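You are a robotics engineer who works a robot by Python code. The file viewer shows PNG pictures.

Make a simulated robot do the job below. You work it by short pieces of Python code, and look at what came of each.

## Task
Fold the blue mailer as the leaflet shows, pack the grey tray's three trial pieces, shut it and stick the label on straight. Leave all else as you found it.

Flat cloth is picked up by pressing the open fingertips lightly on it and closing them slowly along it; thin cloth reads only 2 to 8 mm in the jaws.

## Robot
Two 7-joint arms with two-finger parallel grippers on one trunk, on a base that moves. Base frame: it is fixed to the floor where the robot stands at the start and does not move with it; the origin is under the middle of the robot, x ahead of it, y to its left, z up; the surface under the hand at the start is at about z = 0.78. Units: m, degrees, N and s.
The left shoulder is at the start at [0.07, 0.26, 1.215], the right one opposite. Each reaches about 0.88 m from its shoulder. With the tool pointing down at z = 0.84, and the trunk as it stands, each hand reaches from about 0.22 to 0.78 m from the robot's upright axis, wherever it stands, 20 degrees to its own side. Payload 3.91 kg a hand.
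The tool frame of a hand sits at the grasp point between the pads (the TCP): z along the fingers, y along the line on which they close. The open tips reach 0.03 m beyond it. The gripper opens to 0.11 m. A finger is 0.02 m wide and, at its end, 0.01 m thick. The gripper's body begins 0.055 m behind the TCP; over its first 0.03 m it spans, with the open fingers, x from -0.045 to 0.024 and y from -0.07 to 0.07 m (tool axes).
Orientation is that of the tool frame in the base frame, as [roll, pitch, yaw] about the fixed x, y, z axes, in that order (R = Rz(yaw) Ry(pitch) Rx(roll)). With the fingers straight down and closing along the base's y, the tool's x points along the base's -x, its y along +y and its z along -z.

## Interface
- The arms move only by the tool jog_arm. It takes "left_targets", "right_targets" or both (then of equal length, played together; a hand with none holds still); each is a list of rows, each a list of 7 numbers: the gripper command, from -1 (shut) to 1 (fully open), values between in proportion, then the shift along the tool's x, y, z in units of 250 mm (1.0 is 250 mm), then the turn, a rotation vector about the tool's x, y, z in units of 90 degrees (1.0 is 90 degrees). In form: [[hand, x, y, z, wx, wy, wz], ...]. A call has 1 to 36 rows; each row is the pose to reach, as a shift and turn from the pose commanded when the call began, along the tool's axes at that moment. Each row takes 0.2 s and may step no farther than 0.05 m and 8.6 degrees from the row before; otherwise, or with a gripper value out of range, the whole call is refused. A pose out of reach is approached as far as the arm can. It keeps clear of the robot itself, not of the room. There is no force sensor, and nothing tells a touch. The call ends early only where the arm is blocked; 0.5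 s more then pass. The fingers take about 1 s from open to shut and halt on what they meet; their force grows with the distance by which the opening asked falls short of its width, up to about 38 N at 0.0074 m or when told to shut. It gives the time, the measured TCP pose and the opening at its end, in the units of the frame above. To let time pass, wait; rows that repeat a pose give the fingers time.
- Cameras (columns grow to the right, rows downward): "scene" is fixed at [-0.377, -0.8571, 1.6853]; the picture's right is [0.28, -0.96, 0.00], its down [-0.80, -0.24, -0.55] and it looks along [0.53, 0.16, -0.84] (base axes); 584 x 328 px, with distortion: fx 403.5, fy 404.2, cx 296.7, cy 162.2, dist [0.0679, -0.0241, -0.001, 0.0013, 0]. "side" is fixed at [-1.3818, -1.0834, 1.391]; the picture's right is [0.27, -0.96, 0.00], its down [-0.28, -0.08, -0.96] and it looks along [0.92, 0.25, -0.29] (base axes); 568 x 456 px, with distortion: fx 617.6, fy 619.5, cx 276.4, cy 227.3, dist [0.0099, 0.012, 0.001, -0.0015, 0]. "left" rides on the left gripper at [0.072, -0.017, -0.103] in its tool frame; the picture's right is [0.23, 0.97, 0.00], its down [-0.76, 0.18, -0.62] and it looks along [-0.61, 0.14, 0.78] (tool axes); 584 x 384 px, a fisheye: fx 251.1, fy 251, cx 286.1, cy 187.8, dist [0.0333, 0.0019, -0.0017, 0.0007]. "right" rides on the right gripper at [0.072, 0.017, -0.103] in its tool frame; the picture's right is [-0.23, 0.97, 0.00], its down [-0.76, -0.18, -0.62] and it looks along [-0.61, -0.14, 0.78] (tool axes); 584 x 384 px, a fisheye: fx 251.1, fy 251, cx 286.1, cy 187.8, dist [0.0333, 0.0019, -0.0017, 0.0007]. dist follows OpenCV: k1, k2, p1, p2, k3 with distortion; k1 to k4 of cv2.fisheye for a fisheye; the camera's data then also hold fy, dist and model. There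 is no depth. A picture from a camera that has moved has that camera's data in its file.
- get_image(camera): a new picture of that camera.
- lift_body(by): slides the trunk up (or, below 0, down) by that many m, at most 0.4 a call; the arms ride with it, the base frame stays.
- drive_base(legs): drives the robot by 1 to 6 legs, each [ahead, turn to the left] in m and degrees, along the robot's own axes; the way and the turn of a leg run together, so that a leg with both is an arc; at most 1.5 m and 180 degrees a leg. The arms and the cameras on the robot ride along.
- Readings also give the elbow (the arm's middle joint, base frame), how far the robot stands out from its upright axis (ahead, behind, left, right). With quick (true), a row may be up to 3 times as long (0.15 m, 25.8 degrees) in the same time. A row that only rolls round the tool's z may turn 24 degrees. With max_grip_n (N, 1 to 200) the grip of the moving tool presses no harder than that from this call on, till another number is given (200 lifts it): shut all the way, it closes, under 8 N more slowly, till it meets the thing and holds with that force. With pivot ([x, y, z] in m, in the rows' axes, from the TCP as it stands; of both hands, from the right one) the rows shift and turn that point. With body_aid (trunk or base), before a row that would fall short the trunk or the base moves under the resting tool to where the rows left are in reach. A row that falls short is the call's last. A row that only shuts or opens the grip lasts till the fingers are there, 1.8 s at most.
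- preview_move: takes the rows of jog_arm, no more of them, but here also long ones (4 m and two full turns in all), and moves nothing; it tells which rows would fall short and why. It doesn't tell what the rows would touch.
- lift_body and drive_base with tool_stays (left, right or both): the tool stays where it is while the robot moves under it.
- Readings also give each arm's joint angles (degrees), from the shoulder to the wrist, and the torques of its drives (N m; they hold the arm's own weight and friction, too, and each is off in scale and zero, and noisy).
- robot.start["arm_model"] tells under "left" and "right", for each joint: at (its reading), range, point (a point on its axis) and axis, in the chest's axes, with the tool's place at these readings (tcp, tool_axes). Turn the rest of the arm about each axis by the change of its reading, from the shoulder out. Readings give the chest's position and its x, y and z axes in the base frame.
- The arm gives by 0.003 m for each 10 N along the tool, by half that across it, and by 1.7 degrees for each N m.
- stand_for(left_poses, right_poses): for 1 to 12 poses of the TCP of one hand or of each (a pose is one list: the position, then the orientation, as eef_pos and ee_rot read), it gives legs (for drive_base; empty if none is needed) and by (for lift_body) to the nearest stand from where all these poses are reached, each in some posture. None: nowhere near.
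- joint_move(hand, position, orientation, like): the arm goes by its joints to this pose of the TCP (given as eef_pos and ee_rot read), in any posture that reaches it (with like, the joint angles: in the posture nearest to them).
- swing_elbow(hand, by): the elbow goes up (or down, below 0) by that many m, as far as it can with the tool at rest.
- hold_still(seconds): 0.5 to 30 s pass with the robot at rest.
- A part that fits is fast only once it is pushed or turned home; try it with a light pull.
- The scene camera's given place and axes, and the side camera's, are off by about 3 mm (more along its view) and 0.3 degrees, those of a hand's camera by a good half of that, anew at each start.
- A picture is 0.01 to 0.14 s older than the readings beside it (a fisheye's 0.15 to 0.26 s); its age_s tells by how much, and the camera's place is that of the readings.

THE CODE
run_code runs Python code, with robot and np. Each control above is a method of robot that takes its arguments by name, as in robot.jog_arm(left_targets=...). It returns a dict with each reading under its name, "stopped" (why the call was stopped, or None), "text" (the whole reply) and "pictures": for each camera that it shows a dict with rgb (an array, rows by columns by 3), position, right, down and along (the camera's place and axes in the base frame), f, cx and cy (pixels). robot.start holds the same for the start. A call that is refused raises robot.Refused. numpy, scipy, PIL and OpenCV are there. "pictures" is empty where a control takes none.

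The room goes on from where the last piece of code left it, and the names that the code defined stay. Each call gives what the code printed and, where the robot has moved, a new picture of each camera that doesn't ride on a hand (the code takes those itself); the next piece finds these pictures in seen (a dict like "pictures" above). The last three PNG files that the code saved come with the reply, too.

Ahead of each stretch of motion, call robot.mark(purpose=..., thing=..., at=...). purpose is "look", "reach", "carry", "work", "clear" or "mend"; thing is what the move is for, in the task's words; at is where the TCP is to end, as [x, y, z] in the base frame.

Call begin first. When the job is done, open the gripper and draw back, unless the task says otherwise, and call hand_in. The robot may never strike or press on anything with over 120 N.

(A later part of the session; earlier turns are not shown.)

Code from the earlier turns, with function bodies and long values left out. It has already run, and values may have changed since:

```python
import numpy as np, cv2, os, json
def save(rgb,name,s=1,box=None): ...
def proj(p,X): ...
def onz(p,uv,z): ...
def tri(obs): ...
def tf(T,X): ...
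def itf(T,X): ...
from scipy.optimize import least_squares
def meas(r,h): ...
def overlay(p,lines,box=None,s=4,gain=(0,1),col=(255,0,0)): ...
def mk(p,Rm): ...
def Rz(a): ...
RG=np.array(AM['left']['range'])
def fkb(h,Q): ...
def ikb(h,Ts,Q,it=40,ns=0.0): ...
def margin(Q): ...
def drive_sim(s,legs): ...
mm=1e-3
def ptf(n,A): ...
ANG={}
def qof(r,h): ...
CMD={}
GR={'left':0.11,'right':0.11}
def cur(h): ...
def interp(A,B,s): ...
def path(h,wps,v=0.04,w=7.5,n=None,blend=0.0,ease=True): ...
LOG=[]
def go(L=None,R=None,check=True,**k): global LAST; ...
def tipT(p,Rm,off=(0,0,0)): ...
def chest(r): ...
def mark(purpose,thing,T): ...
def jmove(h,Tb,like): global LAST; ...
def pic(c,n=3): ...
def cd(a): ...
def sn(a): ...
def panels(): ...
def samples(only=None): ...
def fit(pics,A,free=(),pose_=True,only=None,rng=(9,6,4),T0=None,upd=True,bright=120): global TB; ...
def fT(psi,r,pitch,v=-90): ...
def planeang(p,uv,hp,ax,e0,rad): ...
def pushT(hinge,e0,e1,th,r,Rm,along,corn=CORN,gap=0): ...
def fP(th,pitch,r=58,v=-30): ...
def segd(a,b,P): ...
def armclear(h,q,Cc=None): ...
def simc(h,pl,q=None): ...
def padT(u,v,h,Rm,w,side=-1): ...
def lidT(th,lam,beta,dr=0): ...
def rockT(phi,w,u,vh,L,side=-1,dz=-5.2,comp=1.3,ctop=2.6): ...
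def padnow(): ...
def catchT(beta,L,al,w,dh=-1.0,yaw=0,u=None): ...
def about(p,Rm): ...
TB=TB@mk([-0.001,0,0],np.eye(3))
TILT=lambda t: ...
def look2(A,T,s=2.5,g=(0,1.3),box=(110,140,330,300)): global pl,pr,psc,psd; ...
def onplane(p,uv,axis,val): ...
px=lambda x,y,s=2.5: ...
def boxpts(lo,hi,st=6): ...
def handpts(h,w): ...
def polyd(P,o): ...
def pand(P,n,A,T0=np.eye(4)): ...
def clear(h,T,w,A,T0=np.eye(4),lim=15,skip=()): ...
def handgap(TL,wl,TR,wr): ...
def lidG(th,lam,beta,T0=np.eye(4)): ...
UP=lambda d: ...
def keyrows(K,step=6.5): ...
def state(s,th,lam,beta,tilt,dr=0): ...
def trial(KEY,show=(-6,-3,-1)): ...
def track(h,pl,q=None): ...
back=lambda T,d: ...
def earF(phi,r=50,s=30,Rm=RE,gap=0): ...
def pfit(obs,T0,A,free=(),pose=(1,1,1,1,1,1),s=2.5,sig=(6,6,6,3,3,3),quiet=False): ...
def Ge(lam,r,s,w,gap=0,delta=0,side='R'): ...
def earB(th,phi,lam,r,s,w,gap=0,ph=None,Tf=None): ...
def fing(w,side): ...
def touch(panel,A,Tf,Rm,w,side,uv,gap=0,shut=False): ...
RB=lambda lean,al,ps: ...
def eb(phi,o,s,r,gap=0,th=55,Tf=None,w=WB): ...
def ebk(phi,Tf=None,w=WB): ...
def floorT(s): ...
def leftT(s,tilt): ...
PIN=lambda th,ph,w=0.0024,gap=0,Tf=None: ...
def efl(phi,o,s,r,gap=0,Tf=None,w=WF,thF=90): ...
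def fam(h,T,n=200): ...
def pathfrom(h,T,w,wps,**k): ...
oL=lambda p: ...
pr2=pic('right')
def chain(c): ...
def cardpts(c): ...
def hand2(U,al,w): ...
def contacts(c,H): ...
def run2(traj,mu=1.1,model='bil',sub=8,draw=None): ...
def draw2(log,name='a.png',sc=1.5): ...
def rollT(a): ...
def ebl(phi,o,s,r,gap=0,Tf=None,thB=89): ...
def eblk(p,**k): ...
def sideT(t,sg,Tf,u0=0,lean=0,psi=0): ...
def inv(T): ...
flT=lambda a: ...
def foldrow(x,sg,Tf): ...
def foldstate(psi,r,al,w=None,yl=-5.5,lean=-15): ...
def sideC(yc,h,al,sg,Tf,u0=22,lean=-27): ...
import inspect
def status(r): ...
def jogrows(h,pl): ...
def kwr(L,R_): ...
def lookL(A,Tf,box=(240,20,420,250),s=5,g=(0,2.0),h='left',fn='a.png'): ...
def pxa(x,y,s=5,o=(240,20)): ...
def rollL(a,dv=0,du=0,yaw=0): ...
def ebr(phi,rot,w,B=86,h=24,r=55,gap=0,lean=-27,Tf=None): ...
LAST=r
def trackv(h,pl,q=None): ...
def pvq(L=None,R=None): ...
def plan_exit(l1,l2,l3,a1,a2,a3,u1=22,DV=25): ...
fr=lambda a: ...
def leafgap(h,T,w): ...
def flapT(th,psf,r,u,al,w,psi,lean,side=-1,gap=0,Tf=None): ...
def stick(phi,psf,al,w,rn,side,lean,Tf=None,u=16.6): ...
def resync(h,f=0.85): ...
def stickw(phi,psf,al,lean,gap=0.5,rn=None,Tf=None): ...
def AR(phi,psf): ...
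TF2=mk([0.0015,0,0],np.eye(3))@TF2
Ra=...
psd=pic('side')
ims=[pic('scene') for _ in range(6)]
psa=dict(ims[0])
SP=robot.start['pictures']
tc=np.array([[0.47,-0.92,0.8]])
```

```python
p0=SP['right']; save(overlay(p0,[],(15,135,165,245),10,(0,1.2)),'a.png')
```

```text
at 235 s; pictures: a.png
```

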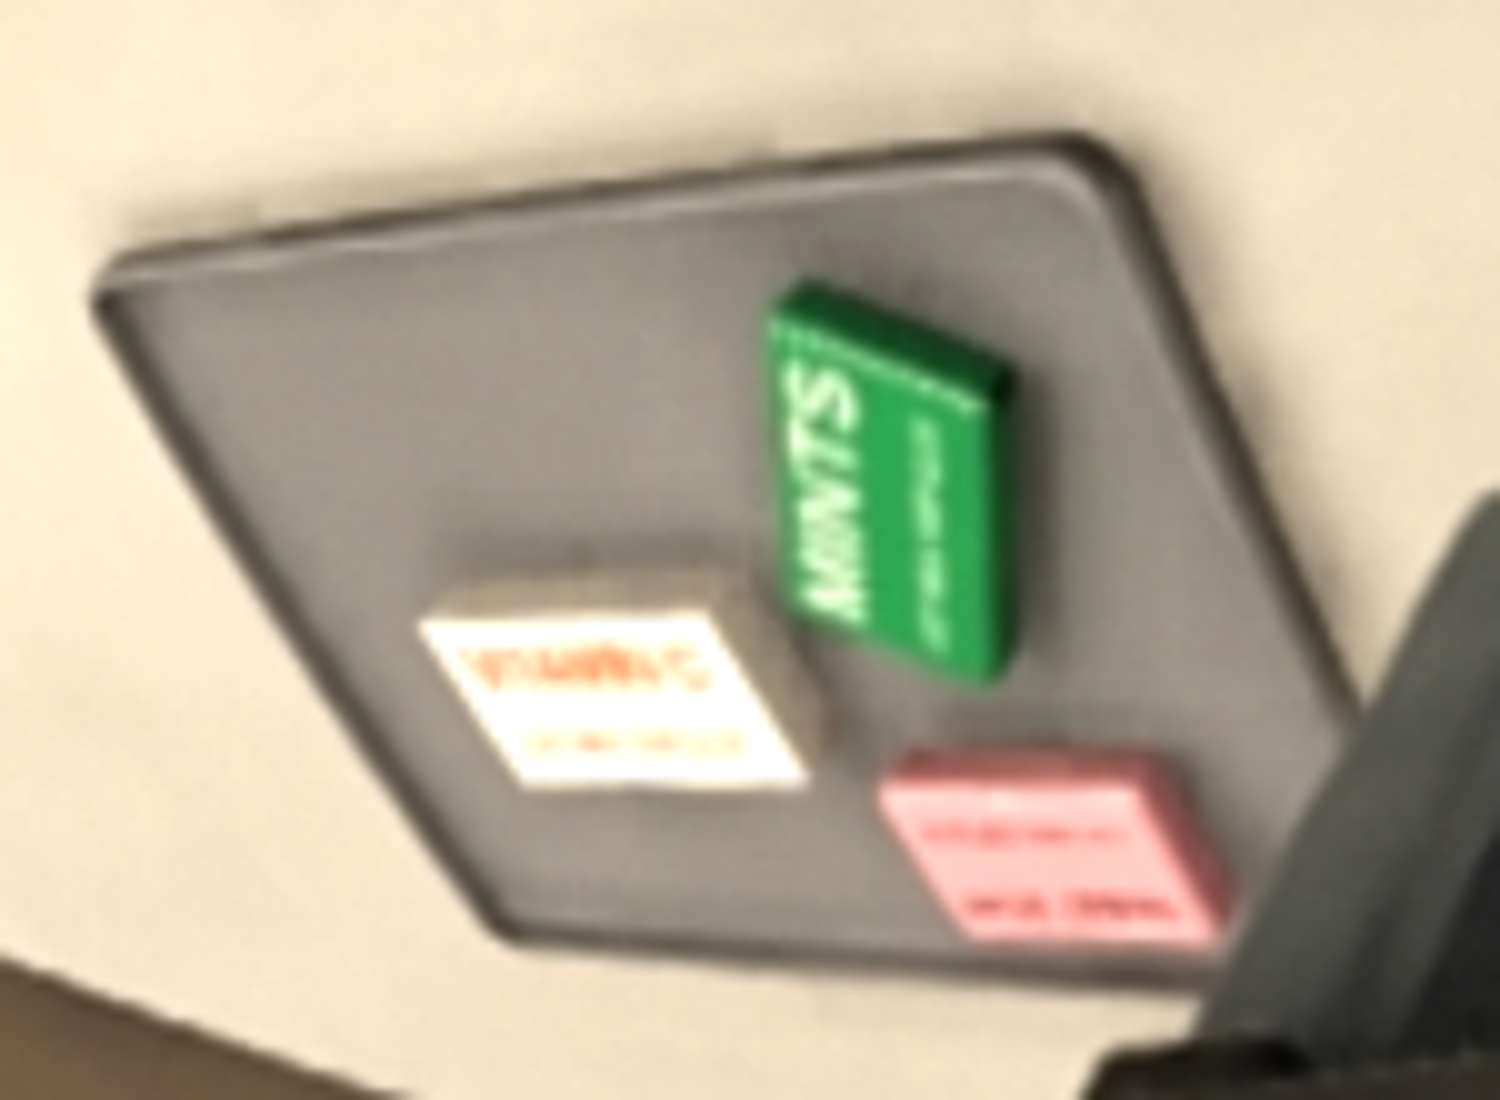

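```python
def pe(q,s,o): return (np.array(q,float)+.5)/s-.5+np.array(o)
def cub(x):
    u,v,yaw,L,W,H,h0=x; Rm=Rz(yaw)
    return {(a,b,c):np.array([u,v,0])+Rm@np.array([a*L/2,b*W/2,h0+c*H]) for a in(-1,1) for b in(-1,1) for c in(0,1)}
def cubl(x):
    C=cub(x); f=lambda ks:tf(TB,np.array([C[k] for k in ks])*mm)
    sq=[(-1,-1),(-1,1),(1,1),(1,-1),(-1,-1)]
    return [f([k+(1,) for k in sq]),f([k+(0,) for k in sq])]+[f([k+(0,),k+(1,)]) for k in sq[:4]]
def cfit(obs,x0,sh0=2):
    def res(x):
        C=cub(x); return np.r_[np.concatenate([proj(p,tf(TB,C[k][None]*mm))[0]-q for p,k,q in obs]),(x[6]-4)/sh0]
    s=least_squares(res,np.array(x0,float),loss='soft_l1'); print(s.x.round(1),'res',np.abs(s.fun).max().round(1)); return s.x
Rr=lambda k,q:(p0,k,pe(q,10,(15,135))); Ss=lambda k,q:(psa,k,pe(q,10,(335,55)))
OB={}
OB['vit']=[Rr((-1,-1,1),(418,625)),Rr((-1,1,1),(705,613)),Rr((1,1,1),(806,783)),Rr((1,-1,1),(525,785)),Rr((-1,1,0),(742,565)),Rr((-1,-1,0),(465,578)),Rr((1,1,0),(828,735)),Ss((1,1,1),(720,408)),Ss((1,-1,1),(1040,520)),Ss((-1,-1,1),(995,630)),Ss((-1,1,1),(668,512)),Ss((-1,-1,0),(965,665))]
OB['soap']=[Rr((-1,-1,1),(880,790)),Rr((-1,1,1),(1130,785)),Rr((1,1,1),(1218,942)),Rr((1,-1,1),(968,938)),Rr((-1,1,0),(1160,750)),Rr((-1,-1,0),(915,752)),Ss((1,1,1),(503,220)),Ss((1,-1,1),(722,292)),Ss((-1,-1,1),(680,390)),Ss((-1,1,1),(455,312)),Ss((-1,-1,0),(660,412))]
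OB['mints']=[Rr((-1,-1,1),(765,320)),Rr((-1,1,1),(990,410)),Rr((1,1,1),(990,685)),Rr((1,-1,1),(790,605)),Rr((-1,-1,0),(810,277)),Rr((-1,1,0),(1018,372)),Rr((1,1,0),(1018,645)),Ss((1,1,1),(490,392))]
PC={'vit':cfit(OB['vit'],(368,-429,10,45,85,25,4)),'soap':cfit(OB['soap'],(403,-336,10,45,70,20,4)),'mints':cfit(OB['mints'],(315,-360,-20,75,50,15,4))}
for nm,o in dict(nl=[(p0,pe((1112,160),10,(15,135))),(psa,pe((118,578),10,(335,55)))],fr=[(p0,pe((505,945),10,(15,135))),(psa,pe((1338,470),10,(335,55)))]).items():
    X,e=tri(o); print(nm,(itf(TB,X[None])*1e3).round(0),e)
print('nr',(itf(TB,onz(p0,pe((92,288),10,(15,135)),0.792)[None])*1e3).round(0),'fl',(itf(TB,onz(psa,pe((392,135),10,(335,55)),0.792)[None])*1e3).round(0))
print('leaflet foot back-left',(itf(TB,onz(p0,pe((168,262),2.5,(0,0)),0.782)[None])*1e3).round(0))
print('table back edge',[(itf(TB,onz(psa,pe(q,10,(335,55)),0.78)[None])*1e3).round(0) for q in((960,0),(1499,270))])
Ls=sum([cubl(x) for x in PC.values()],[])
save(overlay(p0,Ls,(15,135,165,245),7,(0,1.2)),'a.png'); save(overlay(psa,Ls,(335,55,485,150),7),'b.png')
```

```text
[ 378.1 -449.    14.    44.4   93.2   15.1    1.9] res 1.2
[ 401.9 -344.4   14.3   41.6   67.5   11.9    1.9] res 1.2
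[ 310.4 -354.1  -15.5   70.6   45.1   11.9    3.2] res 1.2
nl [[ 238. -296.    1.]] [array([ 0. , -0.2]), array([ 0.1, -0.1])]
fr [[ 493. -543.    8.]] [array([0., 1.]), array([-0.3,  0.8])]
nr [[ 295. -574.   12.]] fl [[ 427. -258.   12.]]
leaflet foot back-left [[ 165. -402.    2.]]
table back edge [array([[ 606., -354.,    0.]]), array([[ 608., -539.,    0.]])]
at 235 s; pictures: a.png, b.png
```

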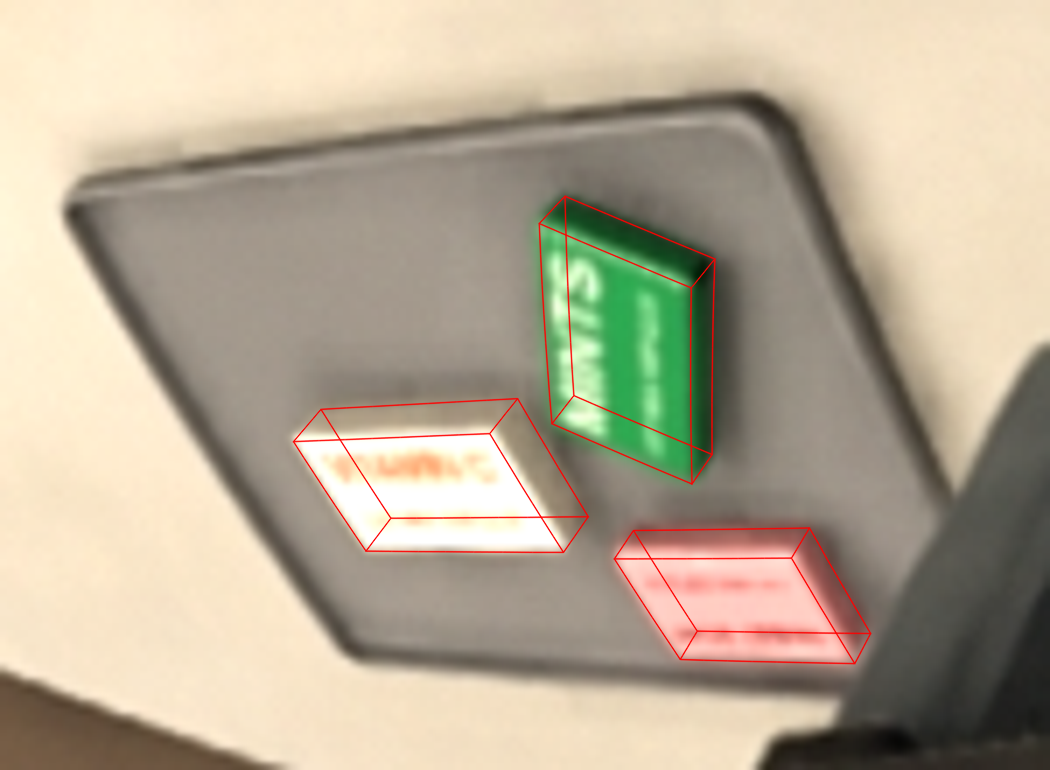

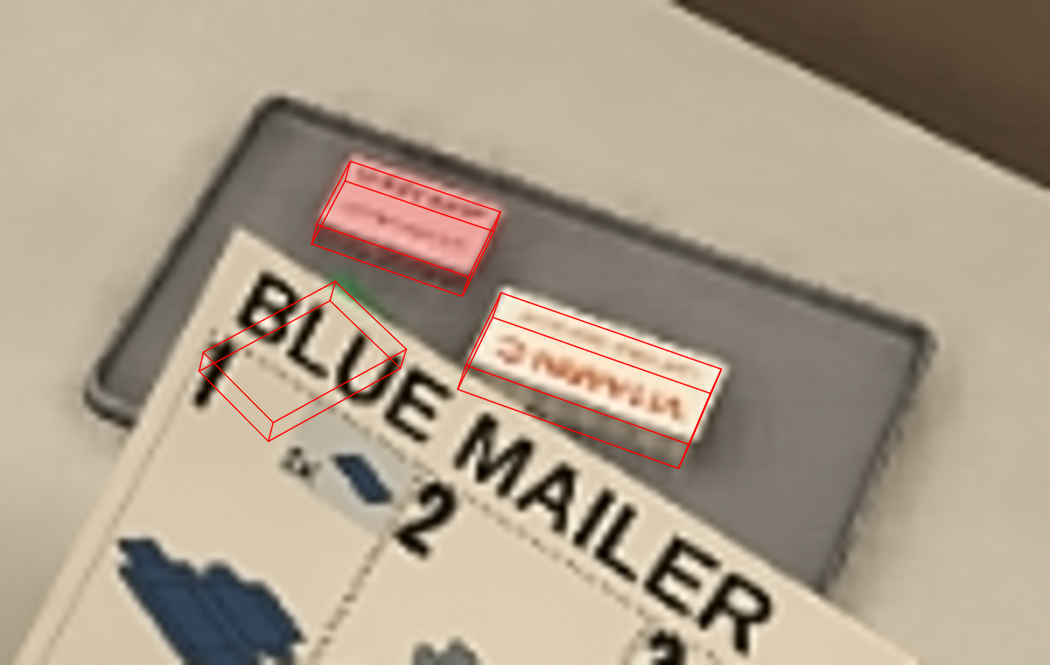

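```python
save(overlay(psa,[],(90,90,290,328),4.5,(0,1.5)),'a.png')
save(overlay(psd,[],(20,220,340,456),4.5,(0,1.7)),'b.png')
print(LAST['robot x, y, heading'],(itf(TB,np.array([[*LAST['robot x, y, heading'][:2],0.78]]))*1e3).round(0))
```

```text
[-0.0044, -0.2458, -29.9] [[-349.   31.    0.]]
at 235 s; pictures: a.png, b.png
```

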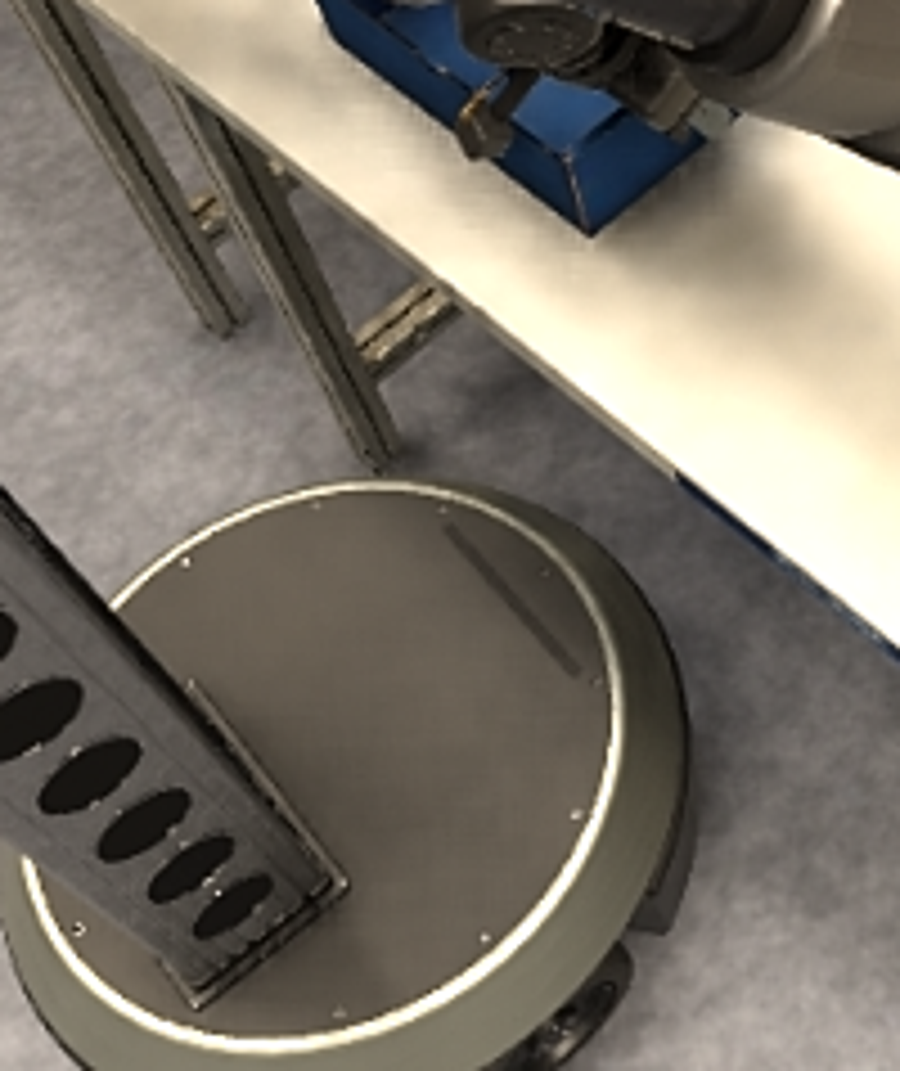

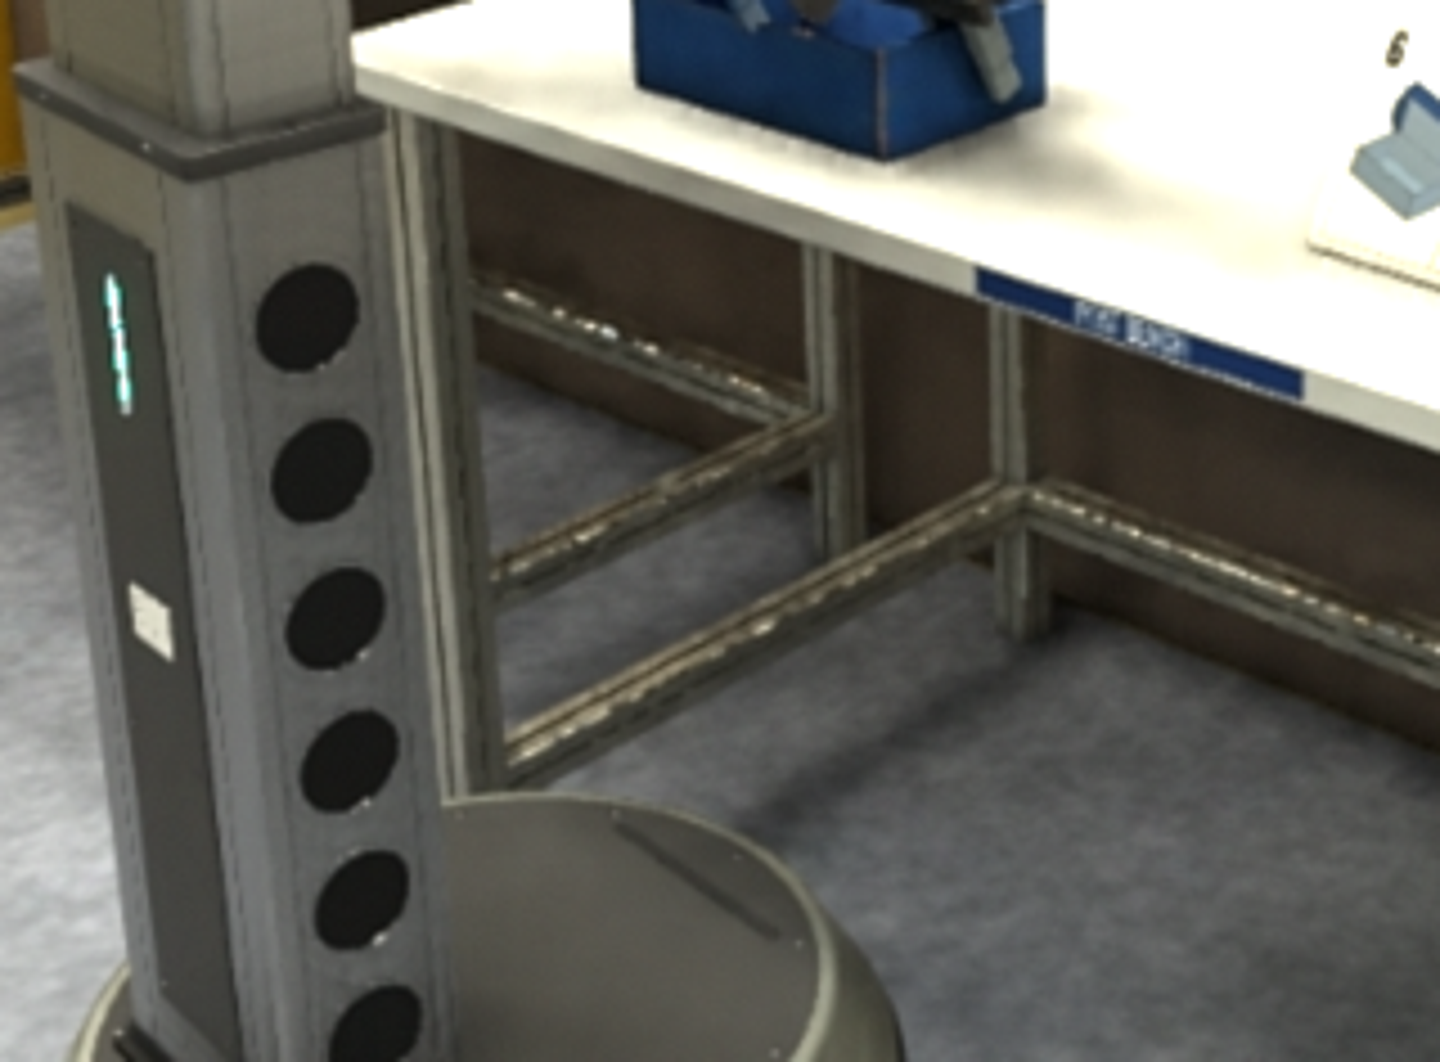

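```python
B_=lambda X:(itf(TB,np.array(X)[None])[0]*1e3).round(0)
for q in((378,474),(398,455),(360,462)): print('leg foot',B_(onz(psa,pe(q,4.5,(90,90)),0.0)))
X,e=tri([(psa,pe((372,385),4.5,(90,90))),(psd,pe((505,790),4.5,(20,220)))]); print('rail/leg',B_(X),e)
X,e=tri([(psa,pe((578,672),4.5,(90,90))),(psd,pe((778,936),4.5,(20,220)))]); print('base top mark',B_(X),e); zt=X[2]
for q in((345,885),(192,682),(198,1007)): print('column foot',B_(onz(psa,pe(q,4.5,(90,90)),zt)))
for q in((690,760),(655,620)): print('base rim at z=.12',B_(onz(psa,pe(q,4.5,(90,90)),0.12)))
def chest_at(fwd,turn=0,lift=0):
    x,y,a=LAST['robot x, y, heading']; s=drive_sim((x,y,a),[(fwd,turn)])
    D=mk([s[0],s[1],lift],Rz(s[2]))@inv(mk([x,y,0],Rz(a))); return D@chest(LAST),D
def trackc(h,pl,Cc,q=None,v=False):
    q=qof(LAST,h) if q is None else np.array(q,float); Ci=np.linalg.inv(Cc)@TB; out=[]; err=[]
    for T,g in pl:
        Q,e=ikb(h,(Ci@T)[None],q[None],12,0.03)
        if e[0]>1e-3: Q,e=ikb(h,(Ci@T)[None],q[None],25,0)
        q=Q[0]; out.append(q); err.append(e[0])
        if v: P=tf(inv(Ci),fkb(h,q[None])[2][0])*1e3; print('   ',q.round(0),round(e[0]*1e3,1),'elbow',P[3].round(0),'leaf',round(armclear(h,q,Cc)*1e3))
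    cl=[armclear(h,a,Cc) for a in out]
    print(h,'end q',q.round(0),'min margin',round(min(margin(o) for o in out)),'max err',round(max(err)*1e3,1),'leaflet min',round(min(cl)*1e3),'at',int(np.argmin(cl)),'of',len(cl))
    return q
```

```text
leg foot [-117.  348. -780.]
leg foot [ -89.  350. -780.]
leg foot [-120.  373. -780.]
rail/leg [ -88.  336. -624.] [array([-0.4, -0.1]), array([0.5, 0.1])]
base top mark [-179.  -79. -525.] [array([0., 0.]), array([-0., -0.])]
column foot [-415.  -72. -525.]
column foot [-391.  154. -525.]
column foot [-542.  -60. -525.]
base rim at z=.12 [-146. -158. -660.]
base rim at z=.12 [ -73.  -38. -660.]
at 235 s; pictures: none, as the robot has not moved
```

```python
TFB=mk([-0.002,0,0],np.eye(3))@TF2
ANG.update(oL=89,oR=89,sR=90,iR=90,B=89.5,F=88,lid=0.5,dR=15)
def G(u,v,h,yaw,lean,al=0): return tipT([u,v,h],Rz(yaw)@RB(lean,al,0))
def leafmin(h,pl): return min(leafgap(h,T,w) for T,w in pl)
# withdraw at the present stand
Rw=path('right',[(sideC(3.5,92,0,-1,TF2,u0=0,lean=-29),0.03,0.03),(G(0,-200,100,0,-29,10),0.05),(G(30,-290,110,-10,-27,5),0.075)],blend=0.4)
print(len(Rw),pvq(None,Rw)); q1=track('right',Rw)
for fwd,lift in((0.16,0),(0.16,-0.05),(0.14,-0.08)):
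    Cc,D=chest_at(fwd,0,lift); Dn=inv(TB)@D@TB; T_=Dn@Rw[-1][0]; print('---',fwd,lift,(T_[:3,3]*1e3).round(0))
    q=q1
    for nm,yaw,ln,pu,pv_,pyaw in(('mints',-15.5,-22,-20,50,0),('soap',14,-22,-25,-40,10),('vit',14,-22,30,-15,10)):
        x=PC[nm]; Tg=G(x[0],x[1],9,yaw,ln); Tp=TFB@G(pu,pv_,8,pyaw,ln)
        a=pathfrom('right',T_,.08,[(G(x[0]-25,x[1]+10,70,yaw,ln),.08),(Tg,.08)],blend=.4)
        b=pathfrom('right',Tg,.05,[(G(x[0]-15,x[1]+8,55,yaw,ln),.05),(G(190,-280,100,10,-24),.05),(G(20,-215,115,15,-26),.05),(TFB@G(pu,pv_-20,105,pyaw,ln),.05),(Tp,.05)],blend=.5)
        c=pathfrom('right',Tp,.06,[(TFB@G(pu,pv_-10,100,pyaw,ln),.06),(G(20,-215,110,15,-26),.06),(G(190,-280,100,10,-24),.08)],blend=.5); T_=c[-1][0]
        print(nm,len(a),len(b),len(c),'hand-leaflet',leafmin('right',a+b))
        q=trackc('right',a,Cc,q); q=trackc('right',b,Cc,q); q=trackc('right',c,Cc,q)
```

```text
9 every row is in reach
right end q [ 38.  55. -81. 122. -39. -59. 124.] min margin 9 max err 0.0 leaflet min 95 at 8
--- 0.16 0 [ 175. -306.  137.]
mints 6 20 15 hand-leaflet 45
right end q [ 43.  39. -80.  81. -38. -42. 116.] min margin 26 max err 0.0 leaflet min 13 at 5 of 6
right end q [-34. -19. -54.  89.  63. -33. -26.] min margin 0 max err 5.9 leaflet min 24 at 0 of 20
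right end q [  68.   47. -122.  120.  -27.  -51.  122.] min margin 1 max err 0.0 leaflet min 39 at 13 of 15
soap 8 20 13 hand-leaflet 47
right end q [  63.   29. -113.   58.  -26.   -7.  101.] min margin 27 max err 0.0 leaflet min 35 at 1 of 8
right end q [-41. -13. -39. 107.  46. -40. -40.] min margin 0 max err 0.5 leaflet min 37 at 4 of 20
right end q [  62.   49. -113.  120.  -32.  -52.  119.] min margin 6 max err 0.0 leaflet min 37 at 11 of 13
vit 9 21 14 hand-leaflet 16
right end q [  60.   38. -108.   54.  -25.    0.   90.] min margin 27 max err 0.0 leaflet min -3 at 2 of 9
right end q [-30. -14. -45. 100.  56. -45. -39.] min margin 0 max err 2.7 leaflet min 1 at 4 of 21
right end q [  69.   46. -124.  120.  -26.  -51.  122.] min margin 3 max err 0.0 leaflet min 40 at 12 of 14
--- 0.16 -0.05 [ 175. -306.   87.]
mints 6 20 15 hand-leaflet 36
right end q [ 47.  42. -78.  89. -49. -45. 125.] min margin 21 max err 0.0 leaflet min -11 at 0 of 6
right end q [  27.   -4. -120.  103.   22. -103.   93.] min margin 0 max err 30.3 leaflet min -2 at 12 of 20
right end q [  83.   43. -133.  127.  -32.  -51.  136.] min margin 0 max err 23.3 leaflet min -1 at 6 of 15
soap 8 20 13 hand-leaflet 47
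right end q [  72.   32. -120.   69.  -27.   -9.  109.] min margin 16 max err 0.0 leaflet min 32 at 1 of 8
right end q [  36.    8. -130.  117.   17.  -98.   98.] min margin 0 max err 29.1 leaflet min -5 at 14 of 20
right end q [  82.   43. -132.  127.  -33.  -51.  136.] min margin 0 max err 21.9 leaflet min -3 at 4 of 13
vit 9 21 14 hand-leaflet 16
right end q [  70.   42. -119.   66.  -24.   -1.  100.] min margin 17 max err 0.0 leaflet min -4 at 2 of 9
right end q [  33.    8. -122.  112.   35.  -95.   72.] min margin 0 max err 28.4 leaflet min -4 at 15 of 21
right end q [  82.   44. -132.  127.  -33.  -51.  136.] min margin 0 max err 19.2 leaflet min 1 at 4 of 14
--- 0.14 -0.08 [ 156. -304.   57.]
mints 6 20 15 hand-leaflet 37
right end q [ 51.  42. -77.  89. -55. -43. 129.] min margin 16 max err 0.0 leaflet min -20 at 0 of 6
right end q [  31.   -5. -121.  107.   31. -107.   86.] min margin 0 max err 87.6 leaflet min -4 at 12 of 20
right end q [  92.   40. -138.  129.  -34.  -46.  143.] min margin 0 max err 55.1 leaflet min -3 at 6 of 15
soap 8 20 13 hand-leaflet 47
right end q [  77.   31. -123.   69.  -29.   -6.  112.] min margin 12 max err 0.0 leaflet min 31 at 1 of 8
right end q [  40.    7. -131.  122.   28. -102.   90.] min margin 0 max err 117.9 leaflet min -9 at 14 of 20
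right end q [  91.   40. -137.  129.  -34.  -46.  143.] min margin 0 max err 55.1 leaflet min -7 at 4 of 13
vit 9 21 14 hand-leaflet 16
right end q [  75.   41. -122.   66.  -26.    1.  102.] min margin 12 max err 0.0 leaflet min -4 at 2 of 9
right end q [  37.    6. -123.  116.   44. -100.   65.] min margin 0 max err 62.7 leaflet min -8 at 15 of 21
right end q [  92.   40. -139.  129.  -33.  -46.  143.] min margin 0 max err 66.0 leaflet min -6 at 5 of 14
at 235 s; pictures: scene, side
```

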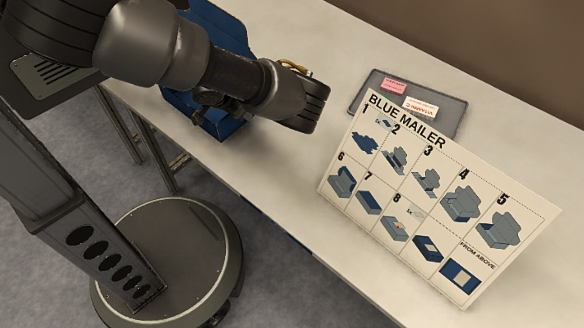

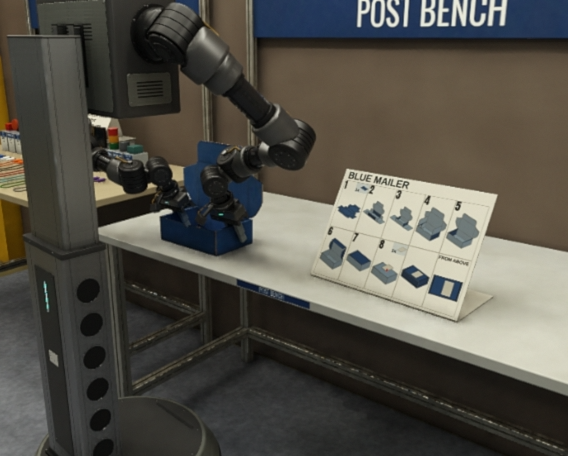

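```python
def famc(h,Tb,Cc,n=120,lo=-147,hi=-60):
    Ci=np.linalg.inv(Cc)@TB; rs=np.random.RandomState(1)
    Q=np.array([55,35,-110,90,-20,-30,110.])+rs.uniform(-1,1,(n,7))*np.array([45,25,40,30,40,40,40])
    if h=='left': Q=np.array([40,30,-105,100,30,-50,40.])+rs.uniform(-1,1,(n,7))*np.array([45,25,40,30,40,40,60])
    Q=np.clip(Q,RG[:,0],RG[:,1]); Q,e=ikb(h,np.tile(Ci@Tb,(n,1,1)),Q,40,0); Q=Q[(e<1e-3)&(Q[:,2]>=lo)&(Q[:,2]<=hi)]
    return Q[np.argsort(Q[:,2])]
def famline(h,Tb,Cc,ts=(-140,-125,-110,-95,-80)):
    Q=famc(h,Tb,Cc); out=[]
    for t in ts:
        if len(Q) and np.abs(Q[:,2]-t).min()<6:
            q=Q[np.abs(Q[:,2]-t).argmin()]; out.append('%4d/m%-3d'%(armclear(h,q,Cc)*1e3,margin(np.where(np.arange(7)==2,0,q))))
        else: out.append('   --    ')
    return ' '.join(out)+('  q4=%d'%Q[:,3].mean() if len(Q) else '')
for fwd,turn,lift in((0.16,0,0),(0.16,0,0.035),(0.11,20,0),(0.13,10,0.0)):
    Cc,D=chest_at(fwd,turn,lift); print('--- stand',fwd,turn,lift,'shoulder',B_(tf(Cc,np.array([[0.07,-0.26,0]]))[0]),'base',B_(Cc[:3,3]))
    for nm,T in dict(mints=G(310,-354,9,-15.5,-12),mints2=G(310,-354,9,-15.5,-22),soap=G(402,-344,9,14,-15),vit=G(378,-449,9,14,-12),vitB=G(378,-449,9,-76,-20),vitC=G(378,-449,9,-76,-8),gap=G(190,-270,95,0,-15),over=G(20,-160,100,0,-22),put=G(0,0,8,0,-20)).items():
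        print('%7s'%nm,famline('right',T,Cc))
```

```text
--- stand 0.16 0 0 shoulder [-149. -250.  611.] base [-192.   15.  611.]
  mints   92/m16    91/m25    78/m34    64/m36    46/m31   q4=73
 mints2   64/m18    57/m28    44/m37    29/m46    12/m45   q4=81
   soap  127/m42   112/m45    89/m47    69/m41    53/m37   q4=49
    vit  110/m44   106/m42    94/m39    78/m35    65/m32   q4=41
   vitB    --        --        --       70/m2     61/m12   q4=26
   vitC    --        --        --        --        --    
    gap   72/m13    72/m17    73/m21    74/m19    73/m10   q4=115
   over   54/m9     54/m9     64/m9     92/m9    125/m9    q4=134
    put    --      102/m22    88/m23    98/m22   129/m0    q4=102
--- stand 0.16 0 0.035 shoulder [-149. -250.  646.] base [-192.   15.  646.]
  mints   92/m18    91/m28    79/m38    66/m41    50/m37   q4=66
 mints2   64/m19    57/m31    44/m41    29/m51    15/m52   q4=74
   soap  124/m39   113/m37    97/m35    84/m32    76/m29   q4=37
    vit  102/m30   100/m26    90/m19     --        --      q4=24
   vitB    --        --        --        --        --    
   vitC    --        --        --        --        --    
    gap   72/m16    74/m24    75/m29    77/m28    73/m21   q4=109
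   over   81/m16    82/m16    84/m16    98/m16   127/m16   q4=127
    put    --        --      106/m29     --        --      q4=95
--- stand 0.11 20 0 shoulder [-111. -197.  611.] base [-242.   38.  611.]
  mints   93/m17    92/m26    91/m32    82/m38    71/m42   q4=80
 mints2   64/m22    62/m29    55/m35    46/m41    37/m47   q4=86
   soap  141/m49   134/m58   119/m56    98/m49    81/m45   q4=59
    vit  116/m49   116/m48   112/m46   104/m45    88/m42   q4=49
   vitB  152/m24     --        --        --       73/m0    q4=41
   vitC  148/m20     --        --       89/m0     81/m9    q4=28
    gap   75/m23    75/m23    76/m23    76/m23    77/m23   q4=120
   over   73/m6     57/m6     58/m6     59/m6     69/m6    q4=137
    put    --       87/m21    84/m22    90/m21    97/m20   q4=109
--- stand 0.13 10 0.0 shoulder [-133. -225.  611.] base [-221.   29.  611.]
  mints   93/m17    92/m25    84/m33    72/m40    59/m36   q4=76
 mints2   64/m19    60/m28    49/m36    37/m44    25/m50   q4=83
   soap  134/m49   125/m53   102/m51    81/m45    63/m40   q4=54
    vit  114/m46   110/m45   104/m42    87/m39    73/m36   q4=45
   vitB    --        --        --       72/m0     64/m6    q4=33
   vitC    --        --       84/m0      --        --      q4=15
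    gap   73/m19    73/m22    74/m25    75/m26    76/m21   q4=118
   over   60/m8     59/m8     59/m8     69/m7     93/m7    q4=135
    put    --        --       90/m22    88/m22   112/m14   q4=105
at 235 s; pictures: none, as the robot has not moved
```

```python
def dustT(sg,dl,lam,gam=22,s=78,r=42,Tf=None,B=None):
    Tf=TFB if Tf is None else Tf; n='dL' if sg>0 else 'dR'; B=ANG['B'] if B is None else B
    A=dict(ANG,B=B,lid=lam+90-B,dL=dl,dR=dl)
    sv=np.array([1.,0,0]); rv=np.array([0,sg,0.]); z=-(cd(gam)*sv+sn(gam)*rv); x=cd(gam)*rv-sn(gam)*sv
    return Tf@ptf(n,A)@tipT([151.5+s,sg*(109.5+r),1.5],np.c_[x,np.cross(z,x),z]),A
for dl,lam in((0,0),(45,0),(93,0),(93,22),(92,45)):
    for sg,h in((1,'left'),(-1,'right')):
        T,A=dustT(sg,dl,lam); print(dl,lam,h,(T[:3,3]*1e3).round(0),clear(h,T,.0024,A,TFB,lim=22,skip=('dL','dR')))
for fwd in(0,-0.06):
    Cc,D=chest_at(fwd); print('--- stand',fwd)
    for sg,h in((1,'left'),(-1,'right')):
        for dl,lam in((0,0),(45,0),(93,0),(93,22),(92,45)):
            T,A=dustT(sg,dl,lam); Q=famc(h,T,Cc,n=200,hi=0)
            print(h,dl,lam,' '.join('[%s]'%','.join('%d'%x for x in Q[i]) for i in np.linspace(0,len(Q)-1,4).astype(int)) if len(Q) else None)
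```

```text
0 0 left [ 78. 185. 183.] 
0 0 right [  79. -141.  183.] 
45 0 left [ 40. 170. 183.] 
45 0 right [  41. -126.  183.] 
93 0 left [ 24. 129. 183.] 
93 0 right [ 25. -86. 183.] 
93 22 left [-11. 129. 155.] 
93 22 right [-11. -86. 155.] 
92 45 left [-35. 130. 114.] f+/oL:15.1 f+/sL:13.1 f+/iL:15 f-/oL:20.5 f-/sL:15.6 f-/iL:16.4
92 45 right [-34. -87. 114.] f+/oR:20.5 f+/sR:15.6 f+/iR:16.4 f-/oR:15.1 f-/sR:13.1 f-/iR:15
--- stand 0
left 0 0 [94,31,-147,116,-15,-12,74] [82,41,-123,115,-34,-14,69] [68,45,-99,115,-51,-16,65] [37,39,-49,112,-84,-24,58]
left 45 0 [90,23,-147,129,-19,-46,128] [76,35,-121,128,-43,-47,125] [40,38,-66,128,-84,-49,122] [-9,-11,-2,129,11,-102,-50]
left 93 0 [57,19,-129,126,84,-108,52] [40,27,-101,127,54,-106,55] [26,28,-81,127,33,-106,57] [0,11,-32,127,-22,-105,64]
left 93 22 [63,9,-147,125,24,-108,129] [58,16,-135,125,8,-107,132] [-15,1,-53,124,84,-42,-34] [-29,-13,-32,125,55,-39,-37]
left 92 45 [-10,14,-77,103,84,-16,4] [-10,14,-77,103,84,-16,4] [-10,14,-77,103,84,-16,4] [-23,8,-55,105,62,-8,0]
right 0 0 [95,17,-147,106,-13,-2,73] [87,26,-127,105,-31,-4,66] [78,31,-111,104,-45,-7,61] [56,32,-74,102,-72,-16,52]
right 45 0 [93,13,-147,121,-17,-35,124] [79,26,-120,120,-41,-37,117] [70,30,-105,120,-53,-39,114] [46,30,-69,118,-80,-44,109]
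right 93 0 [50,15,-114,118,84,-108,28] [14,16,-58,121,11,-103,46] [0,0,-26,121,-38,-104,59] [-2,-21,0,118,-82,-108,69]
right 93 22 [66,6,-147,122,29,-99,116] [56,16,-125,122,-4,-98,126] [48,20,-110,122,-25,-99,132] [-6,4,-63,119,84,-50,-32]
right 92 45 [2,16,-91,101,84,-24,7] [2,16,-91,101,84,-24,7] [2,16,-91,101,84,-24,7] [-22,8,-52,105,48,-10,-3]
--- stand -0.06
left 0 0 [95,28,-147,105,-14,-2,75] [82,38,-119,104,-37,-5,66] [67,42,-94,103,-54,-9,59] [42,35,-49,98,-84,-22,50]
left 45 0 [94,23,-147,120,-18,-35,126] [72,38,-108,119,-48,-38,118] [48,38,-71,117,-72,-42,111] [0,-6,-7,119,24,-103,-54]
left 93 0 [47,22,-104,116,84,-109,28] [35,24,-87,118,63,-106,32] [22,23,-66,119,37,-104,39] [1,-11,-2,118,-63,-106,69]
left 93 22 [66,12,-147,120,43,-100,108] [64,15,-140,120,34,-99,111] [-6,1,-51,118,84,-49,-33] [-11,-3,-43,118,75,-47,-34]
left 92 45 [0,14,-79,99,84,-24,7] [0,14,-79,99,84,-24,7] [0,14,-79,99,84,-24,7] [-33,-19,-11,106,13,-4,-18]
right 0 0 [95,15,-147,94,-13,8,73] [87,23,-128,93,-31,5,63] [79,27,-111,91,-45,1,56] [59,28,-74,87,-72,-11,43]
right 45 0 [95,13,-147,111,-16,-24,121] [80,26,-117,110,-40,-28,111] [71,30,-103,109,-50,-30,106] [48,28,-65,107,-76,-39,97]
right 93 0 [40,14,-91,108,84,-108,5] [15,10,-48,113,13,-100,33] [7,-2,-22,112,-37,-101,55] [6,-18,0,108,-80,-107,72]
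right 93 22 [64,9,-145,114,62,-91,79] [56,21,-118,116,1,-89,112] [50,22,-103,116,-27,-89,128] [33,17,-74,112,-84,-94,157]
right 92 45 [60,0,-147,103,-22,-108,168] [58,1,-143,103,-30,-108,172] [12,16,-96,97,84,-33,14] [-5,13,-65,100,59,-21,5]
at 235 s; pictures: none, as the robot has not moved
```

```python
TL0=cur('left')
Lw=path('left',[(mk([0,.001,.003],np.eye(3))@TL0,0.026,0.01),(TFB@G(0,118,92,0,-29),0.03,0.03),(G(0,215,112,-10,-27,-8),0.03),(G(15,290,125,-25,-24,-5),0.03)],blend=0.4)
Rw=path('right',[(sideC(3.5,92,0,-1,TF2,u0=2,lean=-30),0.03,0.03),(G(0,-185,98,0,-30,18),0.05),(G(42,-285,100,-8,-22,10),0.075)],blend=0.4,n=len(Lw))
for (T,w),(T2,w2) in zip(Lw,Rw): print(clear('left',T,w,ANG,TFB,lim=6),'|',clear('right',T2,w2,ANG,TFB,lim=6))
print(pvq(Lw,Rw)); track('left',Lw); track('right',Rw)
mark('clear','mailer side walls',Rw[2][0])
r=go(Lw[:2],Rw[:2])
pa=lookL(ANG,TFB)
```

```text
f+/oL:2.9 f+/sL:4.8 f-/iL:5.7 | f-/oR:5.9
 | 
 | 
 | 
 | 
 | 
 | 
 | 
 | 
every row is in reach
left end q [  76.   58. -144.  130.    0.  -47.   98.] min margin 0 max err 0.9 leaflet min 494 at 0
right end q [  58.   54. -106.  117.  -30.  -44.  127.] min margin 14 max err 0.0 leaflet min 78 at 8
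preview: every row is in reach
t 236.1 stopped None chest z 1.3901
  left cmd [  3.3 138.9  70.5] err [-0.5  0.8 -2.5] rot [0.4 0.5 0.2] w 0.027 q [  25.   24. -104.  109.   78.  -83.   30.]
  right cmd [ -1.4 -94.8  92.2] err [-0.2  0.8 -0.7] rot [ 0.3 -0.1  0.2] w 0.028 q [ 34.  21. -83. 110. -66. -81. 144.]
at 236 s; pictures: scene, side, a.png
```

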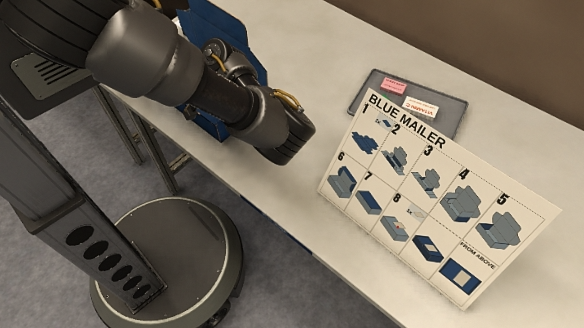

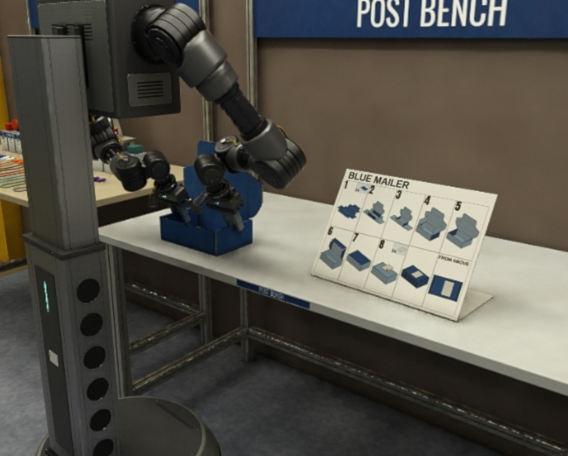

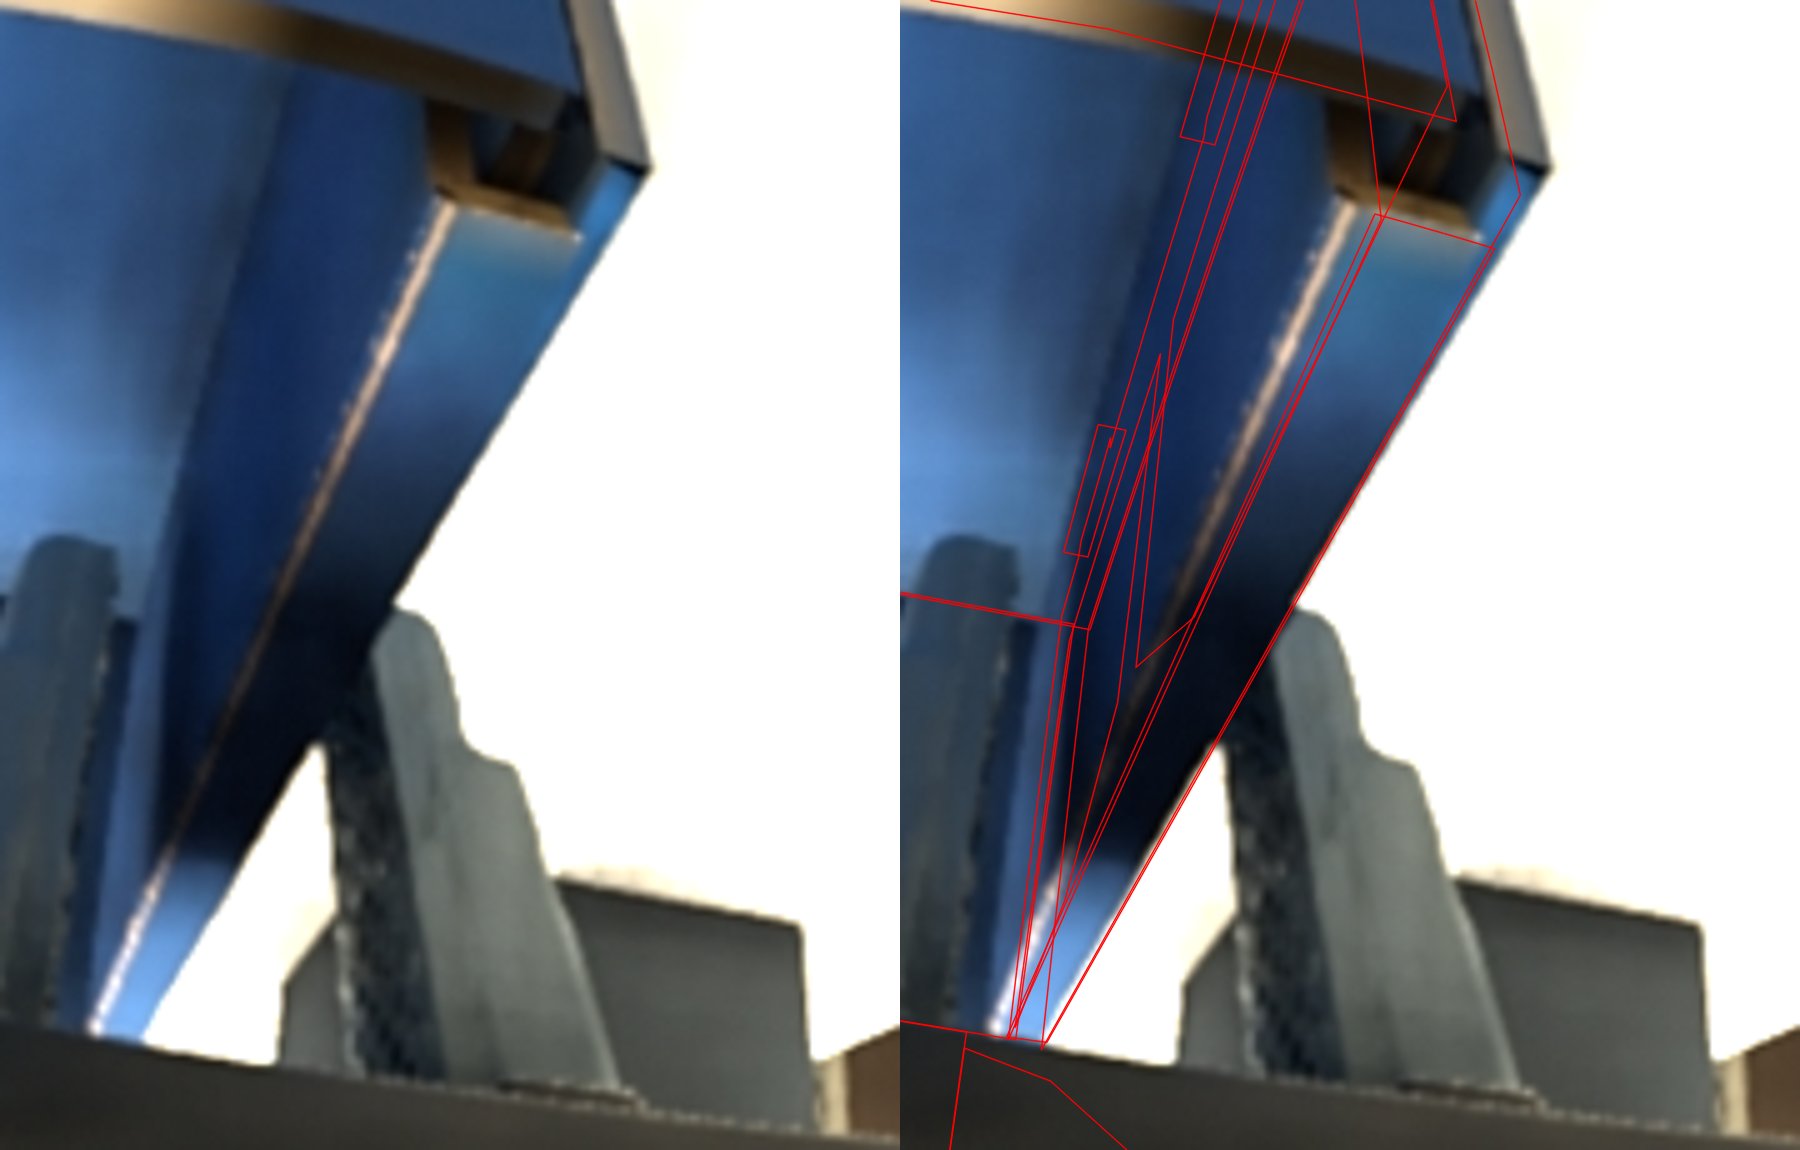

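```python
mark('clear','mailer side walls',Rw[-1][0])
r=go(Lw[2:],Rw[2:])
def after_move(r):
    """the hands rode along with the base or trunk"""
    global LAST
    D=chest(r)@inv(chest(LAST)); LAST=r
    for h in CMD: CMD[h]=interp(D@CMD[h],meas(r,h),0.6)
    LOG.append((r,{k:CMD[k].copy() for k in CMD})); status(r); print(r['robot x, y, heading'],'base in TB',B_([*r['robot x, y, heading'][:2],0.78]))
Cc,D=chest_at(0.15); Dn=inv(TB)@D@TB
print('leaflet clearance while driving',[round(armclear('right',qof(LAST,'right'),chest_at(f)[0])*1e3) for f in(0,.05,.1,.15)],[leafgap('right',inv(TB)@chest_at(f)[1]@CMD['right'],.075) for f in(0,.05,.1,.15)])
print([clear(h,inv(TB)@chest_at(f)[1]@CMD[h],GR[h],ANG,TFB,lim=40) for f in(.05,.1,.15) for h in CMD])
```

```text
preview: every row is in reach
t 240.4 stopped None chest z 1.3904
  left cmd [  5.1 297.5 152.3] err [ 0.8  1.8 -0.9] rot [0.2 0.2 0.2] w 0.0304 q [ 28.  66. -74. 130. -34. -47.  96.]
  right cmd [  30.3 -288.6  127.4] err [-1.2 -0.3 -2.1] rot [ 0.3 -0.3 -0.2] w 0.0753 q [  70.   51. -124.  117.  -20.  -43.  130.]
leaflet clearance while driving [78, 57, 40, 27] [56, 42, 38, 41]
['', '', '', '', '', '']
at 240 s; pictures: scene, side
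```

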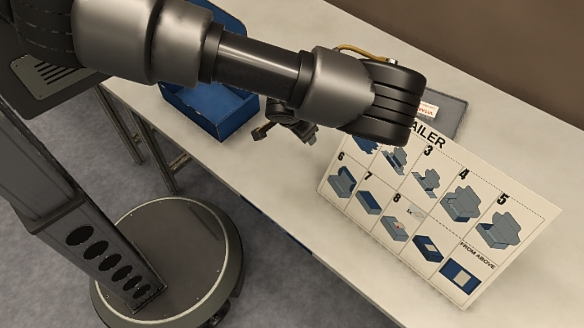

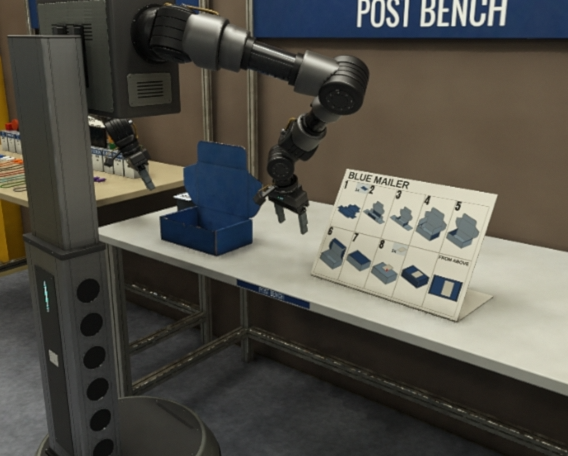

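```python
p1=pic('right')
Cc,D=chest_at(0.145,3); print(round(armclear('right',qof(LAST,'right'),Cc)*1e3),B_(Cc[:3,3]),[clear(h,inv(TB)@D@CMD[h],GR[h],ANG,TFB,lim=60) for h in CMD])
mark('reach','trial pieces in the grey tray',inv(TB)@D@CMD['right'])
r=robot.drive_base(legs=[[0.145,3]]); after_move(r)
p2=pic('right'); Ls=sum([cubl(x) for x in PC.values()],[])
save(overlay(p2,Ls,None,2.5),'a.png'); save(overlay(p1,Ls,None,2.5),'b.png')
```

```text
35 [-205.   21.  610.] ['', '']
t 242.2 stopped None chest z 1.391
  left cmd [136.9 304.4 151.5] err [ 0.1 -0.1 -0.5] rot [0.  0.1 0.1] w 0.0304 q [ 28.  66. -74. 130. -33. -47.  96.]
  right cmd [ 191.9 -280.2  125.7] err [-0.2 -0.5 -1. ] rot [ 0.1 -0.1 -0.1] w 0.0753 q [  70.   51. -124.  117.  -20.  -43.  131.]
[0.1213, -0.3161, -27.1] base in TB [-205.   19.    0.]
at 242 s; pictures: scene, side, a.png, b.png
```

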